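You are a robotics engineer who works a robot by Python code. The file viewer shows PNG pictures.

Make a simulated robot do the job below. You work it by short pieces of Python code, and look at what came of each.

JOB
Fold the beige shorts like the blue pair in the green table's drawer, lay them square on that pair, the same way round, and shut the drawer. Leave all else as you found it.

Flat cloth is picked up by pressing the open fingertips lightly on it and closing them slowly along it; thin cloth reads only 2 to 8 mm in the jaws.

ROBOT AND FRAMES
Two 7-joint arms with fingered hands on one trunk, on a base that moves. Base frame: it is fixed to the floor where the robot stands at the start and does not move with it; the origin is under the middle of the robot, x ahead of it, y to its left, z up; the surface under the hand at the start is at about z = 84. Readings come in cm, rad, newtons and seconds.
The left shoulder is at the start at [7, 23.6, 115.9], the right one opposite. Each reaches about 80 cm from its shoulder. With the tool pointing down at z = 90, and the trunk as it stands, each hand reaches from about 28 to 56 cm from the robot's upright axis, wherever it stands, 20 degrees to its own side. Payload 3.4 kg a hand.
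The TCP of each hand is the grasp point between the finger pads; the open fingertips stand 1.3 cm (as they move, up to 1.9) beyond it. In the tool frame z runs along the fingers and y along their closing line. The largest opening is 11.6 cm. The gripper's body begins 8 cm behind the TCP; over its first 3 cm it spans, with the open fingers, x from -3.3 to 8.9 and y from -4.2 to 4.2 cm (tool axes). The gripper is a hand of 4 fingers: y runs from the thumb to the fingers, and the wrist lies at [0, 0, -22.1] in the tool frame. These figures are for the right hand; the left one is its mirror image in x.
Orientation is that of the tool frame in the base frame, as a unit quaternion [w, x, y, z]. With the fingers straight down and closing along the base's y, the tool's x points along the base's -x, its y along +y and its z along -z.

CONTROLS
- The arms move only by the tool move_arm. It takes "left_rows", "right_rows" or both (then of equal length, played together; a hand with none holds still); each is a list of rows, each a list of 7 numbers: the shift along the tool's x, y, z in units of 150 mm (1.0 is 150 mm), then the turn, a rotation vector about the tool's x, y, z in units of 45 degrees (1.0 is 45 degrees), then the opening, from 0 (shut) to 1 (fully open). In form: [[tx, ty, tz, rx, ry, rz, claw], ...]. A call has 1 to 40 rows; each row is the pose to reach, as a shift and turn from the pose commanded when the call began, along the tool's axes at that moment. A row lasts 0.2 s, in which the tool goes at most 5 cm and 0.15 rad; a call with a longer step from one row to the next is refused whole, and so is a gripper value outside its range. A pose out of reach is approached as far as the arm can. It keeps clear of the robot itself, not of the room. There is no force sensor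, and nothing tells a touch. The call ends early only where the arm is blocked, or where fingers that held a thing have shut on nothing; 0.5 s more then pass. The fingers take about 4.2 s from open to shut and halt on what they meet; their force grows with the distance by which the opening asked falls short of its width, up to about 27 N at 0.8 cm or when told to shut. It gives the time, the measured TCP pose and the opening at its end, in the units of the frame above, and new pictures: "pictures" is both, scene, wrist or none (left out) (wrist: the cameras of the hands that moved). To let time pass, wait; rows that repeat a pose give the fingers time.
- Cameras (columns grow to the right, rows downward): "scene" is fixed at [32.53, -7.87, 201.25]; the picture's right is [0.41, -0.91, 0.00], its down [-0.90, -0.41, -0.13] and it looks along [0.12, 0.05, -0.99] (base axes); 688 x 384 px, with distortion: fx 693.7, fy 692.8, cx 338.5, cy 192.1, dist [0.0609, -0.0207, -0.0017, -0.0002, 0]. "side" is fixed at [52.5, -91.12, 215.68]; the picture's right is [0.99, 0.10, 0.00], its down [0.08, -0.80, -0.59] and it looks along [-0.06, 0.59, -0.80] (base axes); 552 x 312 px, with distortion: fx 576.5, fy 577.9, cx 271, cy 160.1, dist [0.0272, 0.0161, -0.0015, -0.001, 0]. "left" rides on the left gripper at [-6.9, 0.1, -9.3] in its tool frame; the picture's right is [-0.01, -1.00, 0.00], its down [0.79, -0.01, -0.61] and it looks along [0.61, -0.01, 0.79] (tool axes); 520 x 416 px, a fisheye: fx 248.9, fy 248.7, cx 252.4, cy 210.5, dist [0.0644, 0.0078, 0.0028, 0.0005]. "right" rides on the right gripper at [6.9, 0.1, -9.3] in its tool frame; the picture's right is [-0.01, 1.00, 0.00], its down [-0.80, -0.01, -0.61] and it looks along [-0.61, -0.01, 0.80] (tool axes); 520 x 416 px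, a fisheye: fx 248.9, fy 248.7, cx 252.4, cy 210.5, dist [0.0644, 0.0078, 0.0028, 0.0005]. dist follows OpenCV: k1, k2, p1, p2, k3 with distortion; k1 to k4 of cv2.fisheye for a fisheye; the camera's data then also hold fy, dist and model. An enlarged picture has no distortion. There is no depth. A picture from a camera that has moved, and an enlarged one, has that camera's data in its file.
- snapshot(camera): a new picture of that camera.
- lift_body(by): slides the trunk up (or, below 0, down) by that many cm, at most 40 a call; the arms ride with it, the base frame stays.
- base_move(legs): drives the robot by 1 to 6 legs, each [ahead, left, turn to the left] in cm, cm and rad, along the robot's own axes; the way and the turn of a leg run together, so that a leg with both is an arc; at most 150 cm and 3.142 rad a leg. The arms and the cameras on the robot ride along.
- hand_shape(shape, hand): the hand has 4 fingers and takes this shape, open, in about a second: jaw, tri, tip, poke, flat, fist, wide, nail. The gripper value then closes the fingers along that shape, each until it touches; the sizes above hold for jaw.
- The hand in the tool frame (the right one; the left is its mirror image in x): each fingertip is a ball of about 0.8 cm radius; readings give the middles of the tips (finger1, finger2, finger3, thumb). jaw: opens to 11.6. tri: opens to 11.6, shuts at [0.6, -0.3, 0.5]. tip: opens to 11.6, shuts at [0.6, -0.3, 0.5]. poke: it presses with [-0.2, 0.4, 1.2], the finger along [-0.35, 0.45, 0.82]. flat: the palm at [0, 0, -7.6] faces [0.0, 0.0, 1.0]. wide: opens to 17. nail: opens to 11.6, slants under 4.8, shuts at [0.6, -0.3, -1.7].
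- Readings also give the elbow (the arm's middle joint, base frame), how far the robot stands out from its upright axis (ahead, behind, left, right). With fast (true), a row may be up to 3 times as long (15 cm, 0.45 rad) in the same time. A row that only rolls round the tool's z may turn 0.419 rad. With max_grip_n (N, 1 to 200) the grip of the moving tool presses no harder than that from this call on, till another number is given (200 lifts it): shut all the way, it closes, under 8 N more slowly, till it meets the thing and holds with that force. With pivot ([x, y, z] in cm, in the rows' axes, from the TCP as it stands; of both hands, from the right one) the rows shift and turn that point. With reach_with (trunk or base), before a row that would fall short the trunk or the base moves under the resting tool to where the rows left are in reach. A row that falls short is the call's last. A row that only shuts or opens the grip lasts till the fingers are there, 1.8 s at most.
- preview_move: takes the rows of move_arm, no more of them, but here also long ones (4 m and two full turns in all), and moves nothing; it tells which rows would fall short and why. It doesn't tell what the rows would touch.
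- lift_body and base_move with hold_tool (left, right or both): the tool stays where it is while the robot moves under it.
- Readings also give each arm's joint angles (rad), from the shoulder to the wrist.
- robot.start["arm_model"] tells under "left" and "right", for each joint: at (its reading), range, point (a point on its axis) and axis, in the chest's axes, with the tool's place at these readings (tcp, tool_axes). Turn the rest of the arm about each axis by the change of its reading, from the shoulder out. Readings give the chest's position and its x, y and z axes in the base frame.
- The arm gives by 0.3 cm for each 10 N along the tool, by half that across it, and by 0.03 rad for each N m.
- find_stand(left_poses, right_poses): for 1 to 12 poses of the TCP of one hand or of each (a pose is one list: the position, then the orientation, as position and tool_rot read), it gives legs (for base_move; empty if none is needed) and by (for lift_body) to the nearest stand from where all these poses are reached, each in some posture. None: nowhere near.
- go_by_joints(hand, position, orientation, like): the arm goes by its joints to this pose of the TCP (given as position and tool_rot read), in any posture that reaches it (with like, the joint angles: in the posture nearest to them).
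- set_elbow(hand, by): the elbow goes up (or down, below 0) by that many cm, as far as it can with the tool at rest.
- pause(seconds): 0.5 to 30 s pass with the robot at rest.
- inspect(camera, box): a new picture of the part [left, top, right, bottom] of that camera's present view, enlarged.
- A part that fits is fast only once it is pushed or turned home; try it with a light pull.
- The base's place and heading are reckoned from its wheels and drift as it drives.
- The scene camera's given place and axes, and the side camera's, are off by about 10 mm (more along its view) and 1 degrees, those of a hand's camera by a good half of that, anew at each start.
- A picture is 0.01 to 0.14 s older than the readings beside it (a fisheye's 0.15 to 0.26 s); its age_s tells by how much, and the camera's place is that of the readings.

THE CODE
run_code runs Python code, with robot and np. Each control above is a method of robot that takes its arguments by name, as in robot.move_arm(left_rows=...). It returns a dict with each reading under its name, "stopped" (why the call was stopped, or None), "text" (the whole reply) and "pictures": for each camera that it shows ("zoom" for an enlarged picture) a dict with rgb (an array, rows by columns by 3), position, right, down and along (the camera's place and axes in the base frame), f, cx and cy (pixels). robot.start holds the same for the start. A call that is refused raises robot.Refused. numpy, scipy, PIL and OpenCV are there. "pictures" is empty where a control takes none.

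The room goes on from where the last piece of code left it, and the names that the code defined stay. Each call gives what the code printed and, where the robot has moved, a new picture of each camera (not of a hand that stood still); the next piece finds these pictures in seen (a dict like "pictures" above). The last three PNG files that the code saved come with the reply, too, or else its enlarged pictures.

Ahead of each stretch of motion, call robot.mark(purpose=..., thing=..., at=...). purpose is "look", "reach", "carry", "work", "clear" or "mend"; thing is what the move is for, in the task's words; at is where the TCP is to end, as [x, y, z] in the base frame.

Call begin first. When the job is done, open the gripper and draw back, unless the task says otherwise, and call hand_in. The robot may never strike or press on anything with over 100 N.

Request:
begin()

```text
The code runs in /workdir/runs/start0.
clock: 0.0
left_position: [54.27, 8.47, 108.54]
left_tool_rot: [-0.001, 0.001, 1.0, 0.0]
left_gripper_width: 11.59
left_shape: jaw
left_fingertips: [[-1.89, 6.55, 0.49], [1.86, 6.63, 0.44], [1.94, -6.58, 0.54], [-1.86, -6.55, 0.47]]
left_joint angles: [1.977, 0.305, -1.737, 1.154, -1.201, 1.693, -0.733]
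left_elbow: [31.9, 29.1, 126.1]
right_position: [38.03, -28.39, 103.07]
right_tool_rot: [0.0, -0.002, 1.0, -0.001]
right_gripper_width: 11.59
right_shape: jaw
right_fingertips: [[1.88, 6.56, 0.52], [-1.97, 6.63, 0.48], [-1.84, -6.67, 0.5], [1.91, -6.61, 0.56]]
right_joint angles: [2.089, 1.295, -1.808, 2.155, 1.829, -1.714, -0.712]
right_elbow: [16.1, -49.2, 120.3]
trunk travel left (down, up): [-66.5, 27.5]
robot x, y, heading: [-0.09, -0.21, -0.005]
stands out: [64.0, 26.0, 36.0, 56.0]
chest position: [0.32, -0.11, 115.87]
chest axes: [[1.0, 0.0, -0.0028], [0.0, 1.0, 0.001], [0.0028, -0.001, 1.0]]
at 0 s; pictures: scene, right, left, side
```

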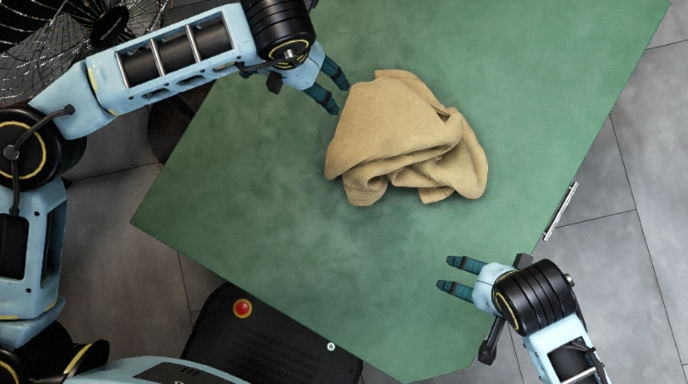

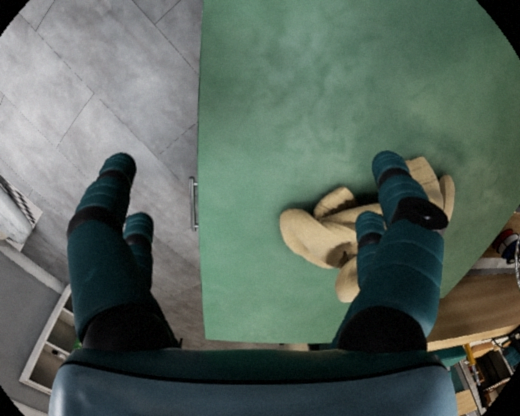

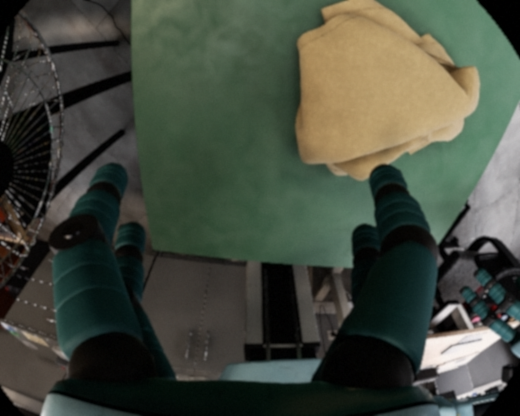

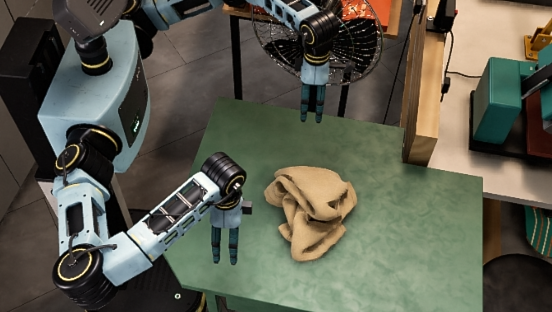

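```python
import numpy as np, cv2
from PIL import Image
print(robot.start.keys())
for k,v in robot.start['pictures'].items():
    print(k, {a:(b if a!='rgb' else b.shape) for a,b in v.items()})
print(robot.start['arm_model'])
r=robot.inspect(camera='scene', box=[300,50,520,230])
print(r['text'])
r2=robot.inspect(camera='side', box=[230,140,390,280])
r3=robot.inspect(camera='scene', box=[480,150,640,280])
```

```text
dict_keys(['stopped', 'text', 'clock', 'left_position', 'left_tool_rot', 'left_gripper_width', 'left_shape', 'left_fingertips', 'left_joint angles', 'left_elbow', 'right_position', 'right_tool_rot', 'right_gripper_width', 'right_shape', 'right_fingertips', 'right_joint angles', 'right_elbow', 'trunk travel left (down, up)', 'robot x, y, heading', 'stands out', 'chest position', 'chest axes', 'pictures', 'arm_model'])
scene {'position': array([ 32.53,  -7.87, 201.25]), 'right': array([ 0.4103, -0.912 ,  0.    ]), 'down': array([-0.9041, -0.4068, -0.1307]), 'along': array([ 0.1192,  0.0536, -0.9914]), 'f': 693.7, 'cx': 338.5, 'cy': 192.1, 'fy': 692.8, 'dist': array([ 0.0609, -0.0207, -0.0017, -0.0002,  0.    ]), 'model': 'radial', 'age_s': 0.12, 'rgb': (384, 688, 3)}
right {'position': array([ 31.13, -28.34, 112.37]), 'right': array([ 0.0061,  1.    , -0.0029]), 'down': array([ 0.7951, -0.0032,  0.6064]), 'along': array([ 0.6064, -0.0059, -0.7951]), 'f': 248.9, 'cx': 252.4, 'cy': 210.5, 'fy': 248.7, 'dist': array([0.0644, 0.0078, 0.0028, 0.0005]), 'model': 'fisheye', 'age_s': 0.187, 'rgb': (416, 520, 3)}
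left {'position': array([ 61.17,   8.6 , 117.84]), 'right': array([ 7.4e-03, -1.0e+00,  3.0e-04]), 'down': array([-0.7936, -0.0056,  0.6085]), 'along': array([-0.6085, -0.0047, -0.7936]), 'f': 248.9, 'cx': 252.4, 'cy': 210.5, 'fy': 248.7, 'dist': array([0.0644, 0.0078, 0.0028, 0.0005]), 'model': 'fisheye', 'age_s': 0.25, 'rgb': (416, 520, 3)}
side {'position': array([ 52.5 , -91.12, 215.68]), 'right': array([0.9949, 0.1013, 0.    ]), 'down': array([ 0.0815, -0.8008, -0.5934]), 'along': array([-0.0601,  0.5903, -0.8049]), 'f': 576.5, 'cx': 271.0, 'cy': 160.1, 'fy': 577.9, 'dist': array([ 0.0272,  0.0161, -0.0015, -0.001 ,  0.    ]), 'model': 'radial', 'age_s': 0.076, 'rgb': (312, 552, 3)}
{'left': {'at': [1.97781, 0.30456, -1.73643, 1.15314, -1.20044, 1.6921, -0.73304], 'range': [[-1.15192, 2.96706], [-0.40143, 2.56563], [-2.56563, 2.56563], [0.03491, 2.51327], [-2.86234, 2.86234], [-2.00713, 2.00713], [-3.00197, 3.00197]], 'point': [[6.68, 17.03, 0.01], [6.68, 23.72, 0.01], [13.86, 26.18, 3.12], [31.58, 29.24, 10.3], [39.92, 23.95, 12.54], [53.6, 8.71, 15.11], [53.62, 8.7, 9.61]], 'axis': [[0.0, -1.0, 0.001], [-0.3985, 0.0009, 0.9172], [-0.875, -0.3003, -0.3798], [0.3476, 0.1565, -0.9245], [-0.663, 0.7382, -0.1244], [0.7439, 0.6683, 0.0013], [-0.0032, 0.0017, 1.0]], 'slides': [False, False, False, False, False, False, False], 'tcp': [53.67, 8.68, -7.03], 'tool_axes': [[-1.0, 0.0011, -0.0032], [0.0011, 1.0, -0.0017], [0.0032, -0.0017, -1.0]]}, 'right': {'at': [2.08951, 1.29486, -1.80799, 2.15601, 1.82876, -1.71426, -0.71175], 'range': [[-1.15192, 2.96706], [-0.40143, 2.56563], [-2.56563, 2.56563], [0.03491, 2.51327], [-2.86234, 2.86234], [-2.00713, 2.00713], [-3.00197, 3.00197]], 'point': [[6.68, -16.81, 0.04], [6.68, -23.5, 0.05], [8.62, -31.39, 1.17], [15.8, -49.05, 4.54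], [24.08, -43.62, 6.67], [37.35, -28.1, 9.62], [37.38, -28.12, 4.12]], 'axis': [[0.0, -1.0, 0.001], [0.4982, -0.0008, -0.867], [0.2362, -0.9621, 0.1366], [-0.2882, 0.0649, 0.9554], [0.6431, 0.7523, 0.1429], [0.7595, -0.6505, 0.0064], [0.0048, -0.0042, -1.0]], 'slides': [False, False, False, False, False, False, False], 'tcp': [37.46, -28.19, -12.52], 'tool_axes': [[-1.0, -0.0035, -0.0048], [-0.0035, 1.0, -0.0042], [0.0048, -0.0042, -1.0]]}}
2.13 times; it has an f, cx and cy of its own
at 0 s; pictures: 002_zoom.png, 003_zoom.png, 004_zoom.png
```

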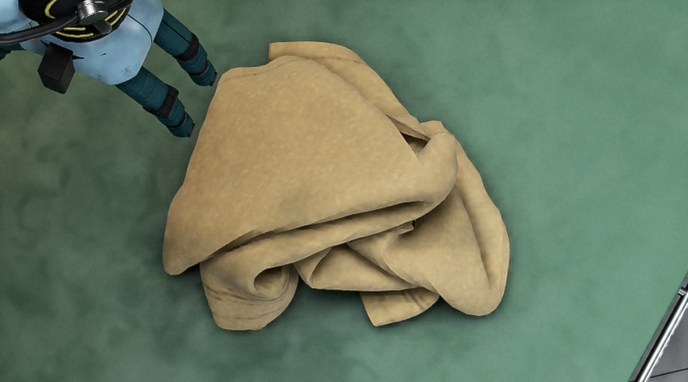

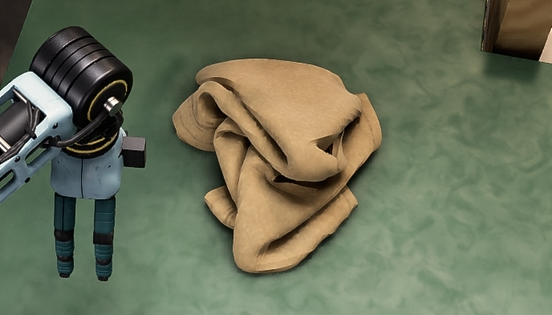

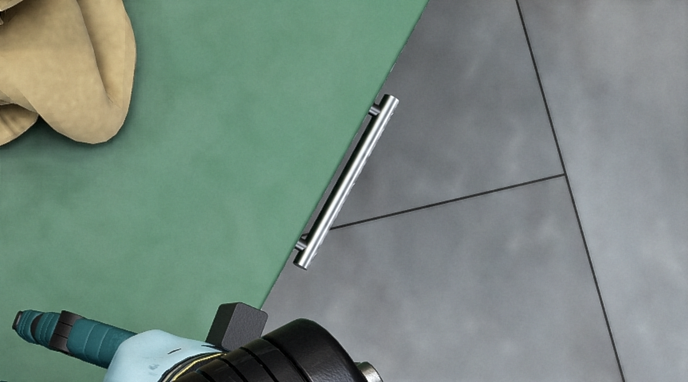

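```python
from scipy.spatial.transform import Rotation as R
def Kof(p): return np.array([[p['f'],0,p['cx']],[0,p.get('fy',p['f']),p['cy']],[0,0,1.]])
def ray(p,u,v):
    K=Kof(p); pt=np.array([[[u,v]]],float)
    m=p.get('model')
    if m=='fisheye': x,y=cv2.fisheye.undistortPoints(pt,K,np.array(p['dist'],float)).ravel()
    elif m=='radial': x,y=cv2.undistortPoints(pt,K,np.array(p['dist'],float)).ravel()
    else: x,y=(u-p['cx'])/K[0,0],(v-p['cy'])/K[1,1]
    d=x*np.array(p['right'])+y*np.array(p['down'])+np.array(p['along'])
    return np.array(p['position'],float),d/np.linalg.norm(d)
def onz(p,u,v,z):
    o,d=ray(p,u,v); return o+d*(z-o[2])/d[2]
def proj(p,P):
    P=np.atleast_2d(np.array(P,float))-np.array(p['position'])
    c=np.stack([P@np.array(p['right']),P@np.array(p['down']),P@np.array(p['along'])],1)
    K=Kof(p); m=p.get('model')
    if m=='fisheye':
        r=np.hypot(c[:,0],c[:,1])+1e-9; th=np.arctan2(r,c[:,2]); k=p['dist']
        td=th*(1+k[0]*th**2+k[1]*th**4+k[2]*th**6+k[3]*th**8)
        x=td*c[:,0]/r; y=td*c[:,1]/r
    else:
        x=c[:,0]/c[:,2]; y=c[:,1]/c[:,2]
        if m=='radial':
            k1,k2,p1,p2,k3=p['dist']; r2=x*x+y*y; f=1+k1*r2+k2*r2**2+k3*r2**3
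            x,y=x*f+2*p1*x*y+p2*(r2+2*x*x), y*f+p1*(r2+2*y*y)+2*p2*x*y
    return np.stack([K[0,0]*x+K[0,2],K[1,1]*y+K[1,2]],1)
def tri(*obs):
    A=np.zeros((3,3));b=np.zeros(3);rs=[]
    for p,u,v in obs:
        o,d=ray(p,u,v);M=np.eye(3)-np.outer(d,d);A+=M;b+=M@o;rs.append((o,M))
    X=np.linalg.solve(A,b)
    return X.round(2),[round(float(np.linalg.norm(M@(X-o))),2) for o,M in rs]
def ortho(p,z,xr=(15,105),yr=(-70,45),s=8,grid=10,name=None):
    # top-down: up=+x, left=+y
    H=int((xr[1]-xr[0])*s);W=int((yr[1]-yr[0])*s)
    X=xr[1]-(np.arange(H)+.5)/s;Y=yr[1]-(np.arange(W)+.5)/s
    XX,YY=np.meshgrid(X,Y,indexing='ij')
    uv=proj(p,np.stack([XX.ravel(),YY.ravel(),np.full(XX.size,z)],1)).astype(np.float32)
    im=cv2.remap(np.ascontiguousarray(p['rgb']),uv[:,0].reshape(H,W),uv[:,1].reshape(H,W),cv2.INTER_CUBIC)
    if grid:
        ov=im.copy()
        for x in range(int(np.ceil(xr[0]/grid)*grid),int(xr[1])+1,grid):
            r=int((xr[1]-x)*s);cv2.line(ov,(0,r),(W,r),(255,255,255),1);cv2.putText(im,str(x),(2,r-2),0,.45,(255,255,0),1);cv2.putText(ov,str(x),(2,r-2),0,.45,(255,255,0),1)
        for y in range(int(np.ceil(yr[0]/grid)*grid),int(yr[1])+1,grid):
            c=int((yr[1]-y)*s);cv2.line(ov,(c,0),(c,H),(255,255,255),1);cv2.putText(im,str(y),(c+2,12),0,.45,(255,255,0),1);cv2.putText(ov,str(y),(c+2,12),0,.45,(255,255,0),1)
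        im=cv2.addWeighted(im,.75,ov,.25,0)
    if name: Image.fromarray(im).save(name)
    return im
def save(im,name,k=1):
    if k!=1: im=cv2.resize(im,None,fx=k,fy=k,interpolation=cv2.INTER_CUBIC)
    Image.fromarray(im).save(name)
P0=robot.start['pictures']
ortho(P0['scene'],84,name='o1.png');ortho(P0['side'],84,name='o2.png')
print(tri((P0['scene'],130,222),(P0['side'],220,98)))
Z=r3['pictures']['zoom']
print({a:b for a,b in Z.items() if a!='rgb'})
for z in (80,78,76,74): print(z,onz(Z,391,97,z),onz(Z,301,266,z))
save(P0['right']['rgb'],'r.png',2)
```

```text
(array([26.07, 28.04, 83.85]), [1.53, 1.53])
{'position': array([ 32.53,  -7.87, 201.25]), 'right': array([ 0.4103, -0.912 ,  0.    ]), 'down': array([-0.9041, -0.4068, -0.1307]), 'along': array([ 0.1192,  0.0536, -0.9914]), 'f': 2043.4, 'cx': -303.5, 'cy': 123.5, 'age_s': 0.12}
80 [ 65.65404017 -38.63136564  80.        ] [ 54.0444757  -37.50841126  80.        ]
78 [ 66.20041609 -39.1387696   78.        ] [ 54.39935365 -37.99729227  78.        ]
76 [ 66.74679201 -39.64617357  76.        ] [ 54.7542316  -38.48617328  76.        ]
74 [ 67.29316793 -40.15357754  74.        ] [ 55.10910955 -38.97505429  74.        ]
at 0 s; pictures: o1.png, o2.png, r.png
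```

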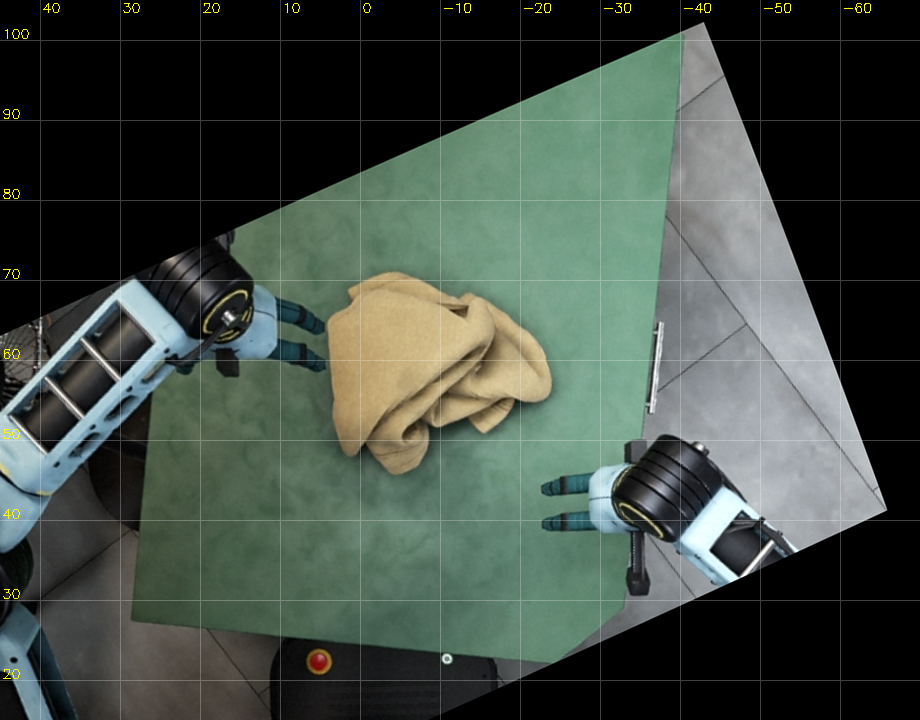

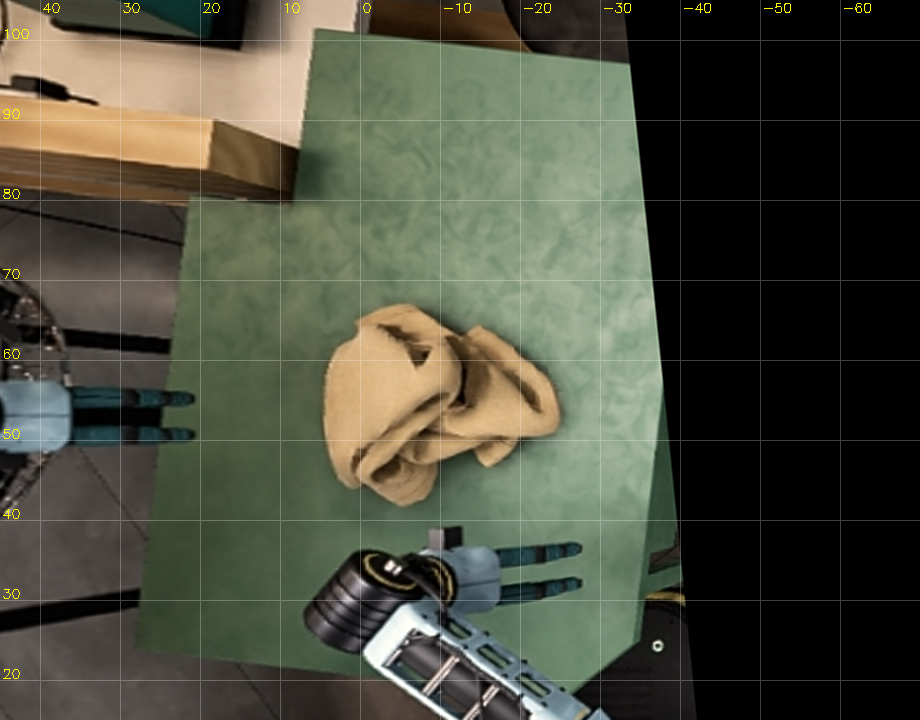

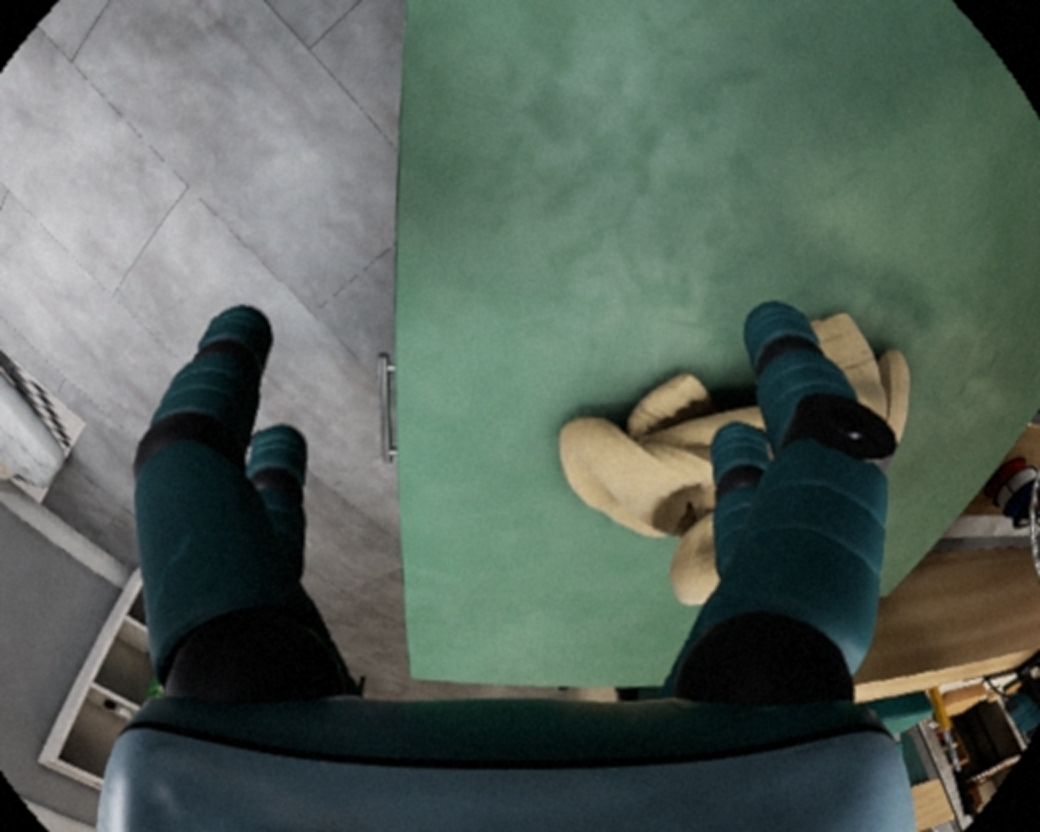

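```python
ortho(P0['right'],84,name='o1.png');ortho(P0['left'],84,name='o2.png')
def Rq(q): return R.from_quat([q[1],q[2],q[3],q[0]])
def tips(st,h): return np.array(st[h+'_position'])+Rq(st[h+'_tool_rot']).apply(st[h+'_fingertips'])
ims=[]
for c in ('scene','side'):
    im=cv2.resize(P0[c]['rgb'],None,fx=2,fy=2,interpolation=cv2.INTER_CUBIC)
    for h in ('left','right'):
        uv=proj(P0[c],tips(robot.start,h)); print(c,h,uv.round(1).tolist())
        for u,v in uv: cv2.circle(im,(int(u*2+.5),int(v*2+.5)),3,(255,0,0),-1)
    ims.append(im)
W=max(i.shape[1] for i in ims)
save(np.vstack([np.pad(i,((0,0),(0,W-i.shape[1]),(0,0))) for i in ims]),'c.png')
```

```text
scene left [[257.8, 58.6], [245.7, 82.3], [332.8, 121.7], [344.0, 96.9]]
scene right [[439.8, 301.2], [450.0, 275.8], [538.1, 315.9], [527.5, 340.7]]
side left [[326.8, 79.3], [312.3, 77.8], [308.6, 116.8], [324.1, 117.7]]
side right [[230.8, 205.0], [247.4, 206.0], [239.3, 258.2], [222.2, 256.5]]
at 0 s; pictures: o1.png, o2.png, c.png
```

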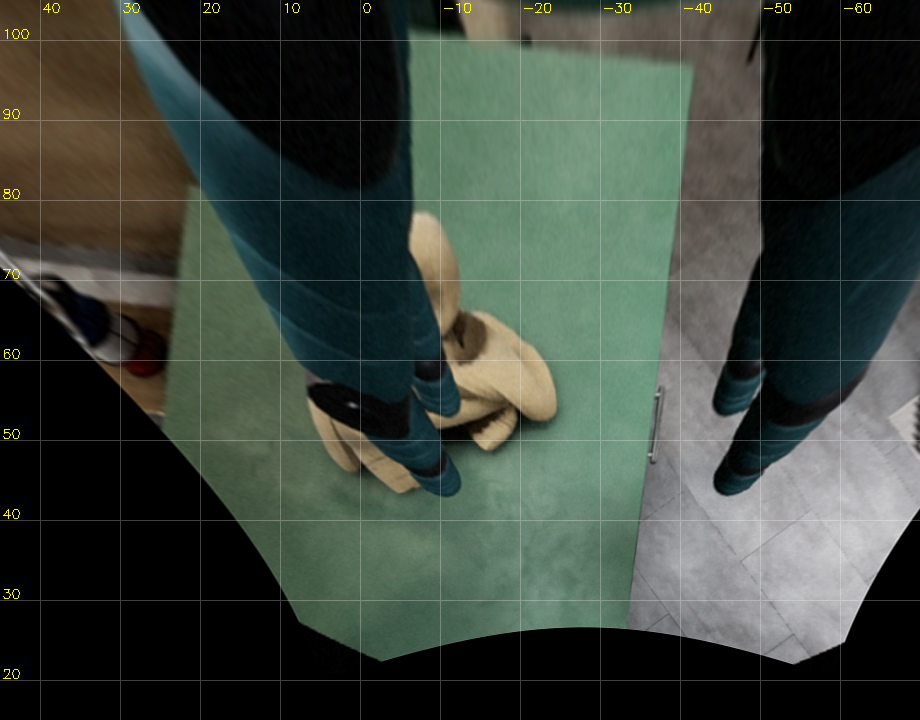

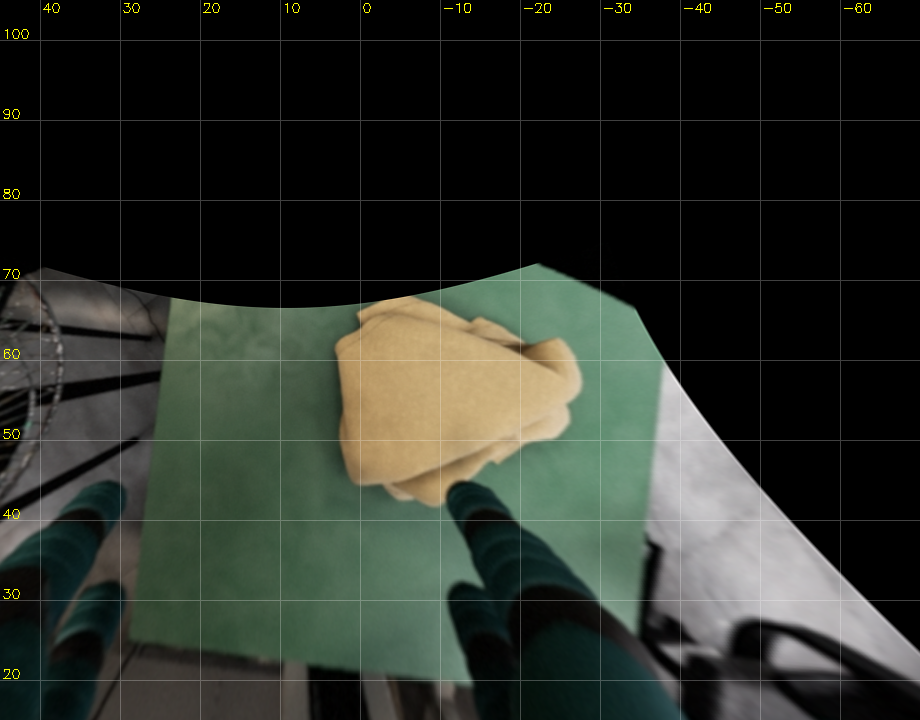

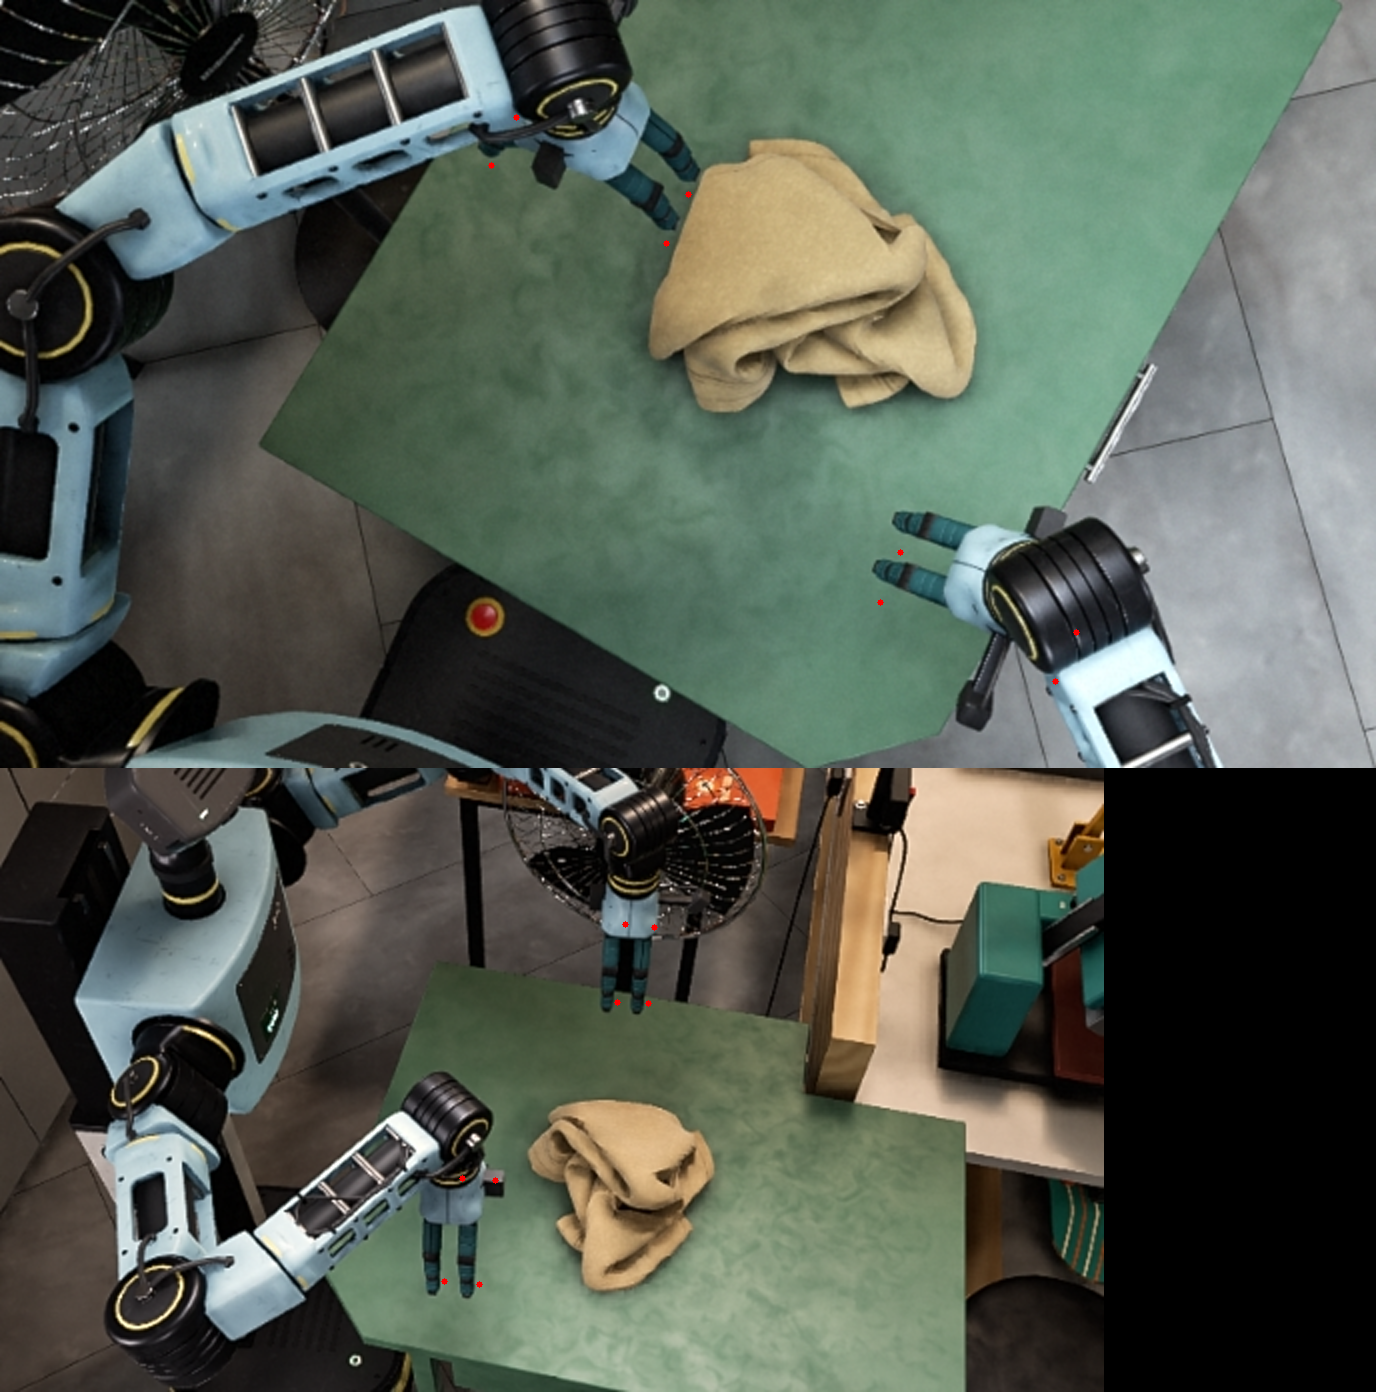

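```python
def crop(p,box,k=8,name=None,step=10):
    l,t,r_,b=box
    im=cv2.resize(np.ascontiguousarray(p['rgb'][t:b,l:r_]),None,fx=k,fy=k,interpolation=cv2.INTER_CUBIC)
    for u in range(int(np.ceil(l/step)*step),r_,step):
        c=int((u-l+.5)*k);cv2.line(im,(c,0),(c,8),(255,255,0),1);cv2.putText(im,str(u),(c-10,20),0,.4,(255,255,0),1)
    for v in range(int(np.ceil(t/step)*step),b,step):
        c=int((v-t+.5)*k);cv2.line(im,(0,c),(8,c),(255,255,0),1);cv2.putText(im,str(v),(10,c+4),0,.4,(255,255,0),1)
    if name: save(im,name)
    return im
def zoom(cam,box): return robot.inspect(camera=cam,box=box)['pictures']['zoom']
Zs=[zoom('scene',[280,60,395,124]),zoom('scene',[400,240,515,304]),zoom('side',[270,85,362,137]),zoom('side',[185,225,277,277])]
for z in Zs: print(z['rgb'].shape,z['f'],z['cx'],z['cy'])
save(np.vstack([Zs[0]['rgb'],Zs[1]['rgb']]),'a.png');save(np.vstack([Zs[2]['rgb'],Zs[3]['rgb']]),'b.png')
```

```text
(382, 688, 3) 4155.2 349.7 789.7
(382, 688, 3) 4140.7 -364.1 -285.7
(315, 552, 3) 3460.3 5.8 450.9
(315, 552, 3) 3463.4 516.0 -387.2
at 0 s; pictures: a.png, b.png
```

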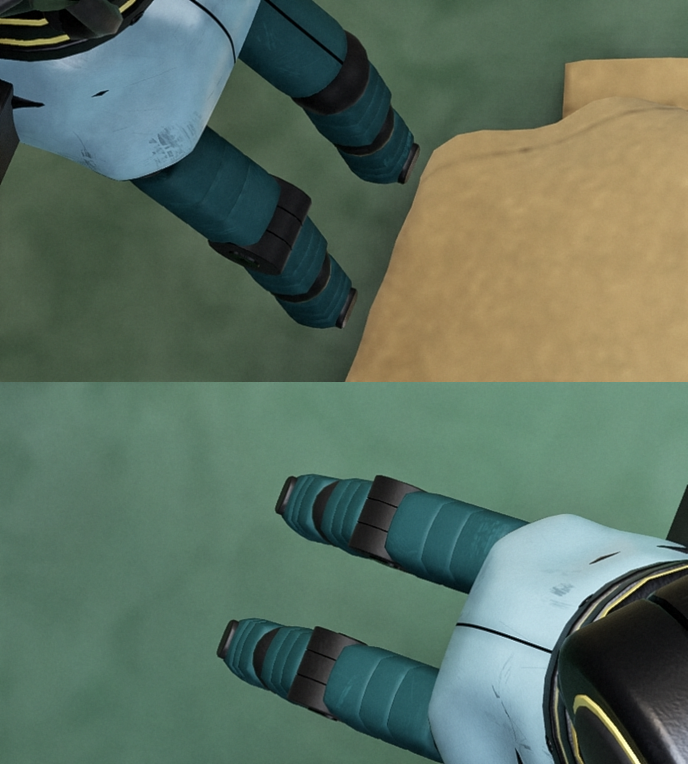

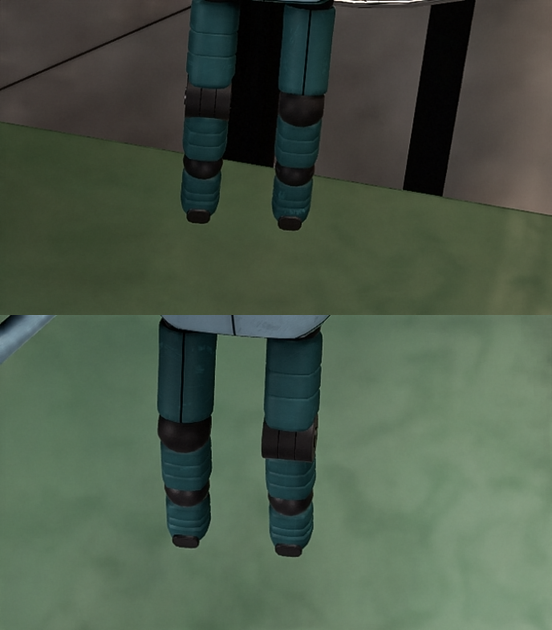

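```python
from scipy.optimize import least_squares
save(np.hstack([crop(P0['left'],[130,225,180,275]),crop(P0['right'],[180,315,230,365]),crop(P0['side'],[195,75,245,125])]),'a.png')
save(np.hstack([crop(P0['scene'],[105,200,155,250]),crop(P0['scene'],[638,0,688,50]),crop(P0['right'],[170,170,220,240])[:400]]),'b.png')
save(np.hstack([crop(P0['right'],[170,165,220,245]),crop(P0['scene'],[535,170,585,250])]),'c.png')
```

```text
at 0 s; pictures: a.png, b.png, c.png
```

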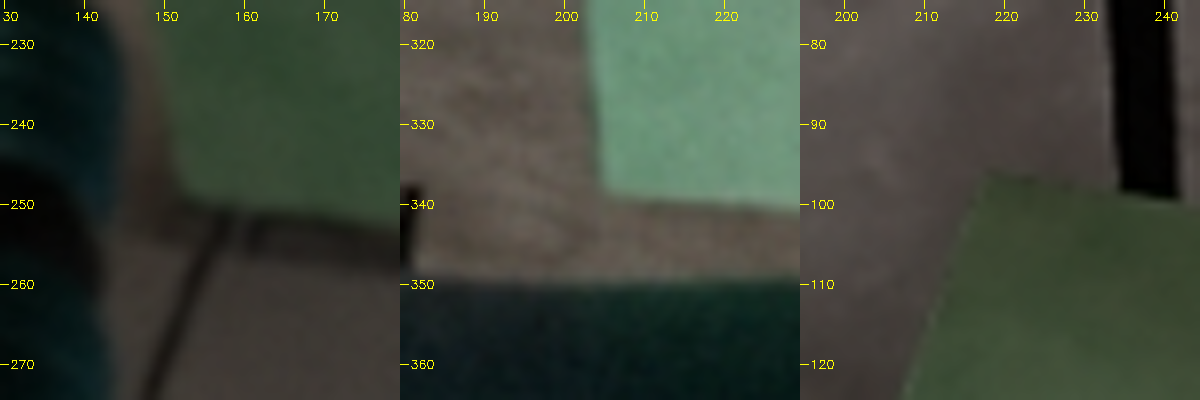

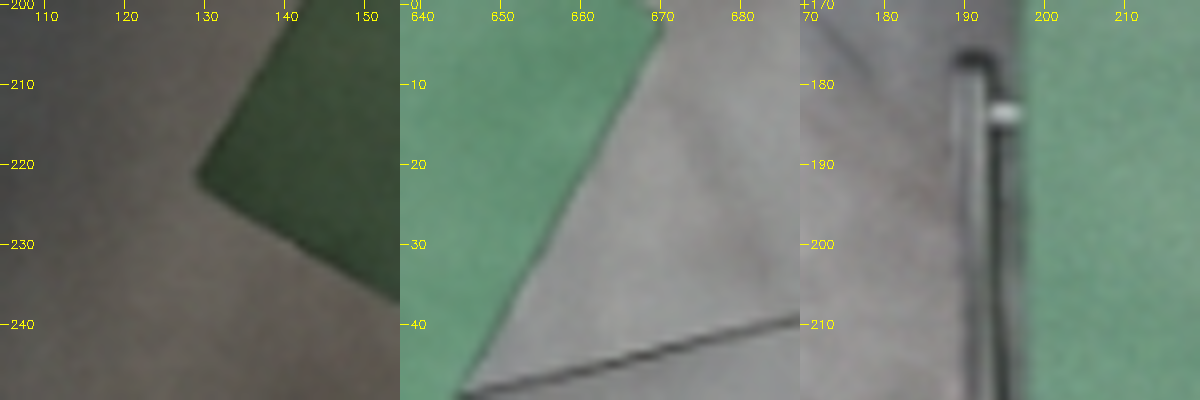

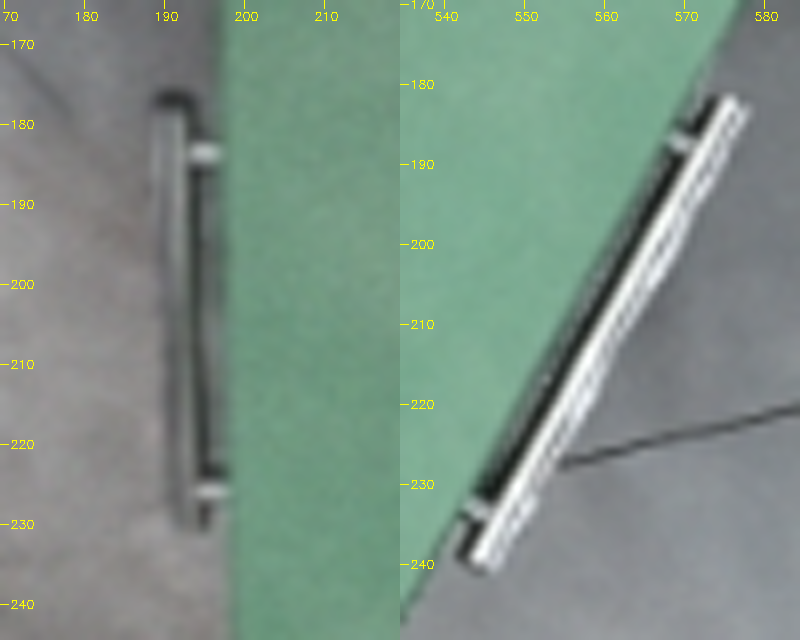

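```python
def adj(p,x):
    q=dict(p);Rm=R.from_rotvec(x[3:6])
    q['position']=np.array(p['position'])+x[:3]
    for k in('right','down','along'): q[k]=Rm.apply(p[k])
    return q
def edgepts(p,a,b,n=25,w=5):
    # subpixel green edge near the segment
    rgb=p['rgb'].astype(np.float32);g=rgb[...,1]-0.5*(rgb[...,0]+rgb[...,2])
    a=np.array(a,float);b=np.array(b,float);t=(b-a)/np.linalg.norm(b-a);nn=np.array([-t[1],t[0]]);out=[]
    for s in np.linspace(0,1,n):
        c=a+(b-a)*s;ss=np.arange(-w,w+.01,.25);pts=c+ss[:,None]*nn
        v=np.mean([cv2.remap(g,(pts[:,0]+k*t[0]).astype(np.float32)[None],(pts[:,1]+k*t[1]).astype(np.float32)[None],cv2.INTER_LINEAR)[0] for k in(-1,0,1)],0)
        lo,hi=v[:4].mean(),v[-4:].mean()
        if abs(hi-lo)<10: continue
        f=np.clip((v-lo)/(hi-lo),0,1);out.append(c+nn*(w-(f.sum()-.5)*.25))
    return np.array(out)
E={'R':[('scene',edgepts(P0['scene'],(665,12),(585,156))),('right',edgepts(P0['right'],(201,30),(198,160))),('right',edgepts(P0['right'],(199,240),(204,330))),('left',edgepts(P0['left'],(510,135),(472,200))),('side',edgepts(P0['side'],(225,293),(300,307),w=3))],
   'L':[('scene',edgepts(P0['scene'],(135,212),(160,170))),('left',edgepts(P0['left'],(132,20),(137,150))),('side',edgepts(P0['side'],(245,101),(295,109))),('side',edgepts(P0['side'],(345,117),(395,126)))],
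   'N':[('scene',edgepts(P0['scene'],(140,229),(390,376))),('left',edgepts(P0['left'],(170,252),(330,267))),('side',edgepts(P0['side'],(215,103),(200,145)))],
   'F':[('right',edgepts(P0['right'],(212,340),(320,344))),('side',edgepts(P0['side'],(482,185),(482,300)))]}
print({k:[len(e) for c,e in v] for k,v in E.items()})
tl=tips(robot.start,'left');tr=tips(robot.start,'right')
FT=[('scene',Zs[0],(388,157),tl[3]),('scene',Zs[0],(325,302),tl[2]),('scene',Zs[1],(305,118),tr[1]),('scene',Zs[1],(247,262),tr[0]),
    ('side',Zs[2],(199,200),tl[2]),('side',Zs[2],(290,207),tl[3]),('side',Zs[3],(186,209),tr[3]),('side',Zs[3],(289,217),tr[2])]
cams=['scene','side','left','right']
def res(x):
    C={c:x[6*i:6*i+6] for i,c in enumerate(cams)};z,th,dR,dL,dN,dF=x[24:30]
    ex=np.array([np.cos(th),np.sin(th),0]);ey=np.array([-np.sin(th),np.cos(th),0]);o=[]
    for c in cams:
        s=1 if c in('scene','side') else .55
        o+=list(C[c][:3]/(0.8*s))+list(C[c][3:]/(0.012*s))
    for k,(ax,d) in {'R':(ey,dR),'L':(ey,dL),'N':(ex,dN),'F':(ex,dF)}.items():
        for c,e in E[k]:
            p=adj(P0[c],C[c])
            for u,v in e[::3]: o.append((onz(p,u,v,z)@ax-d)/.4)
    for c,zp,uv,X in FT:
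        o+=list((proj(adj(zp,C[c]),X)[0]-uv)/7)
    return np.array(o)
x0=np.r_[np.zeros(24),84,-.1,-31,31,22,101]
s=least_squares(res,x0,loss='soft_l1');x=s.x
print(x[:24].reshape(4,6).round(3),x[24:].round(3),s.cost,len(s.fun))
print(np.sqrt(np.diag(np.linalg.inv(s.jac.T@s.jac)))[24:].round(3))
CAL={c:x[6*i:6*i+6] for i,c in enumerate(cams)}
Pc={c:adj(P0[c],CAL[c]) for c in cams}
print(tri((Pc['right'],191,177),(Pc['scene'],545,240)),tri((Pc['right'],193,230.5),(Pc['scene'],576.5,182)))
print(tri((Pc['right'],195,183.5),(Pc['scene'],544,233)),tri((Pc['right'],196,226),(Pc['scene'],569.5,187)))
ortho(Pc['scene'],x[24],name='o1.png');ortho(Pc['side'],x[24],name='o2.png')
```

```text
{'R': [25, 25, 25, 18, 0], 'L': [25, 25, 25, 25], 'N': [25, 25, 25], 'F': [25, 25]}
[[-0.431 -0.044  1.922 -0.003  0.017 -0.014]
 [ 0.211  0.477 -0.285  0.003 -0.006 -0.006]
 [ 0.144  0.094 -0.14   0.003 -0.002  0.002]
 [ 0.049 -0.194  0.212 -0.    -0.003 -0.   ]] [ 84.257  -0.121 -30.059  31.738  21.849 101.553] 6.299062669591683 154
[0.52  0.005 0.429 0.394 0.248 0.376]
(array([ 52.26, -39.62,  75.48]), [0.17, 0.17]) (array([ 64.38, -40.93,  75.9 ]), [0.09, 0.09])
(array([ 53.29, -38.9 ,  76.  ]), [0.13, 0.13]) (array([ 62.95, -40.05,  76.15]), [0.09, 0.09])
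at 0 s; pictures: o1.png, o2.png
```

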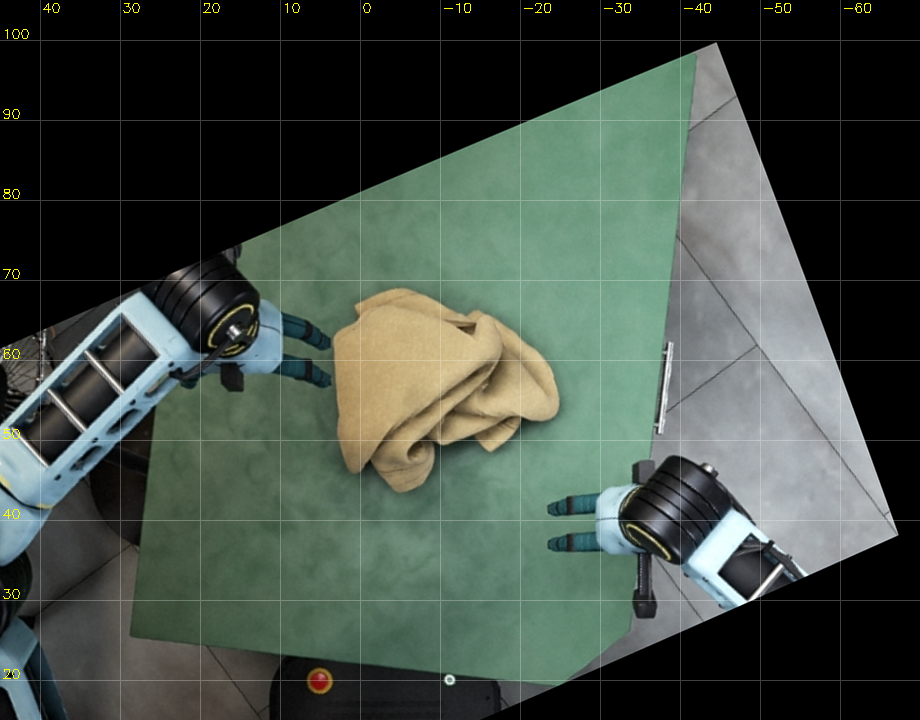

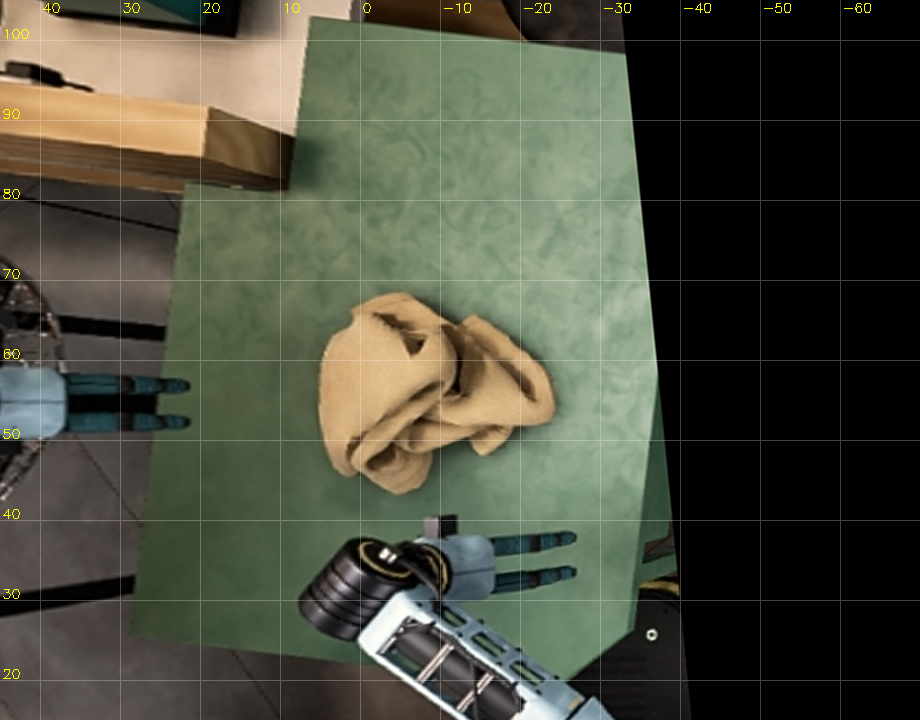

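```python
ZT=84.25;TH=x[25]
EX=np.array([np.cos(TH),np.sin(TH),0]);EY=np.array([-np.sin(TH),np.cos(TH),0]);EZ=np.array([0,0,1.])
def T(u,v,z): return u*EX+v*EY+z*EZ
def toT(P): P=np.array(P,float); return np.stack([P@EX,P@EY,P@EZ],-1)
def cal(p,c):
    return adj(p,CAL[c]) if c in('scene','side') else p
def mosaic(cam,box,k=5,name=None,gain=1.0):
    # stitch enlarged views into one undistorted picture
    full=robot.snapshot(camera=cam)['pictures'][cam];H,W=full['rgb'].shape[:2]
    l,t,r_,b=box;tw,th=W/k,H/k
    nx=int(np.ceil((r_-l)/(tw*.85)));ny=int(np.ceil((b-t)/(th*.85)))
    f=full['f']*k;q=dict(full);q.update(f=f,fy=f,cx=(full['cx']-l)*k,cy=(full['cy']-t)*k,model=None,dist=None)
    out=np.zeros((int((b-t)*k),int((r_-l)*k),3),np.float32);wt=np.zeros(out.shape[:2],np.float32)
    U,V=np.meshgrid(np.arange(out.shape[1]),np.arange(out.shape[0]))
    for cx in np.linspace(l+tw/2,r_-tw/2,nx) if nx>1 else [(l+r_)/2]:
        for cy in np.linspace(t+th/2,b-th/2,ny) if ny>1 else [(t+b)/2]:
            cx_=np.clip(cx,tw/2,W-tw/2);cy_=np.clip(cy,th/2,H-th/2)
            z=zoom(cam,[int(cx_-tw/2),int(cy_-th/2),int(cx_+tw/2),int(cy_+th/2)])
            mu=((U-q['cx'])/f*z['f']+z['cx']).astype(np.float32);mv=((V-q['cy'])/f*z['f']+z['cy']).astype(np.float32)
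            h,w=z['rgb'].shape[:2]
            ww=np.clip(np.minimum(np.minimum(mu,w-1-mu),np.minimum(mv,h-1-mv)),0,40)
            out+=cv2.remap(z['rgb'],mu,mv,cv2.INTER_CUBIC)*ww[...,None];wt+=ww
    q['rgb']=np.clip(out/np.maximum(wt,1e-6)[...,None]*gain,0,255).astype(np.uint8)
    if name: save(q['rgb'],name)
    return cal(q,cam)
M1=mosaic('scene',[315,60,500,215],6,'a.png');M2=mosaic('side',[255,158,365,268],8,'b.png')
```

```text
at 0 s; pictures: a.png, b.png
```

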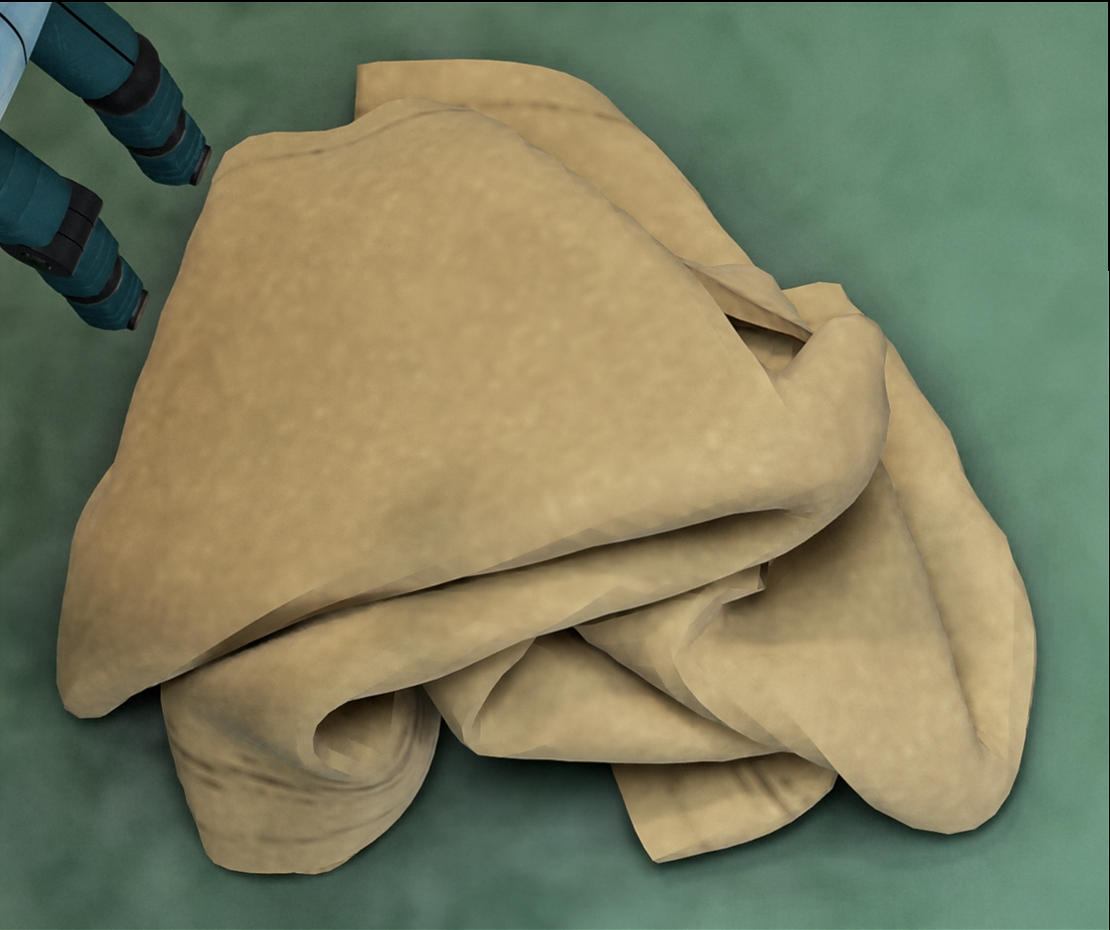

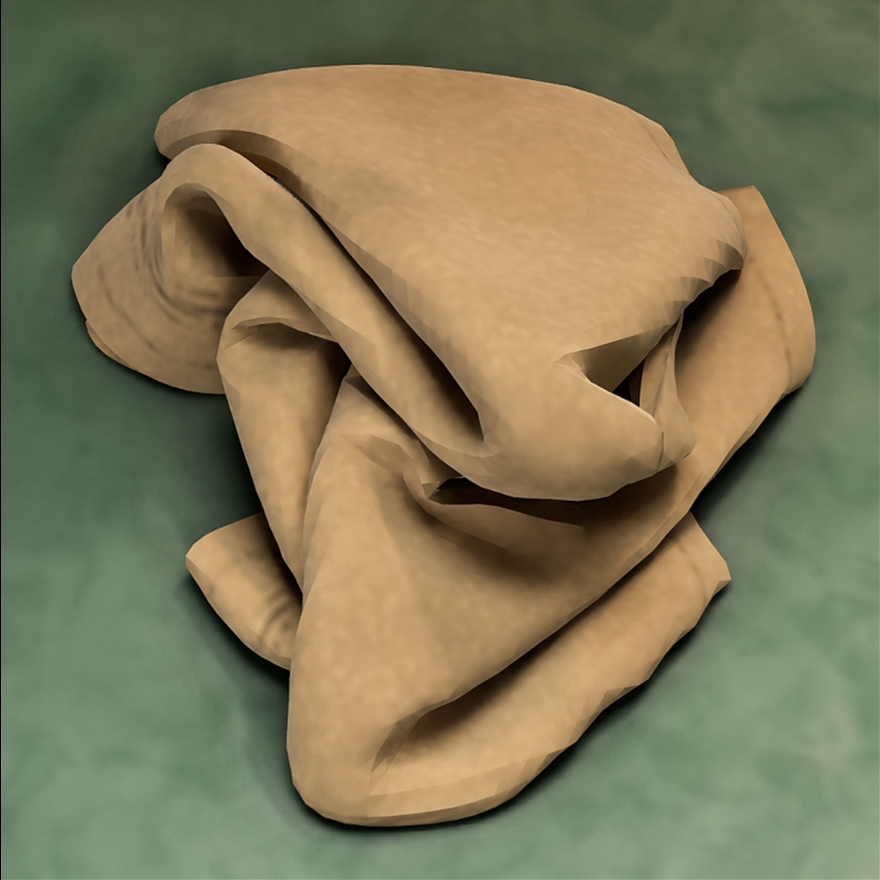

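```python
M3=mosaic('side',[60,190,300,312],4,'a.png',gain=2.0)
M4=mosaic('scene',[120,250,500,384],3,'b.png',gain=2.0)
zl=robot.inspect(camera='left',box=[130,220,400,416])['pictures']['zoom']
save(np.clip(zl['rgb']*1.8,0,255).astype(np.uint8),'c.png',2)
def quat(Rm): q=Rm.as_quat(); return [q[3],q[0],q[1],q[2]]
def frame(z,y):
    z=np.array(z,float);z/=np.linalg.norm(z);y=np.array(y,float);y=y-z*(y@z);y/=np.linalg.norm(y)
    return R.from_matrix(np.stack([np.cross(y,z),y,z],1))
HB=np.array([58.3,-40.28,75.8]);print(toT(HB))
for a in (45,60,75):
    a_=np.radians(a);Rh=frame(np.sin(a_)*EY-np.cos(a_)*EZ,EY+EZ)
    print(a,robot.find_stand(right_poses=[list(HB-d*EY)+quat(Rh) for d in (0,15,35)])['text'])
```

```text
[ 62.74544133 -32.92989512  75.8       ]
45 legs: [[22.5, -60.0, 0.0]]
by: 0.0
60 legs: [[7.5, -52.5, 0.0]]
by: -20.0
75 legs: [[7.5, -52.5, 0.0]]
by: -20.0
at 0 s; pictures: scene, side, a.png, b.png, c.png
```

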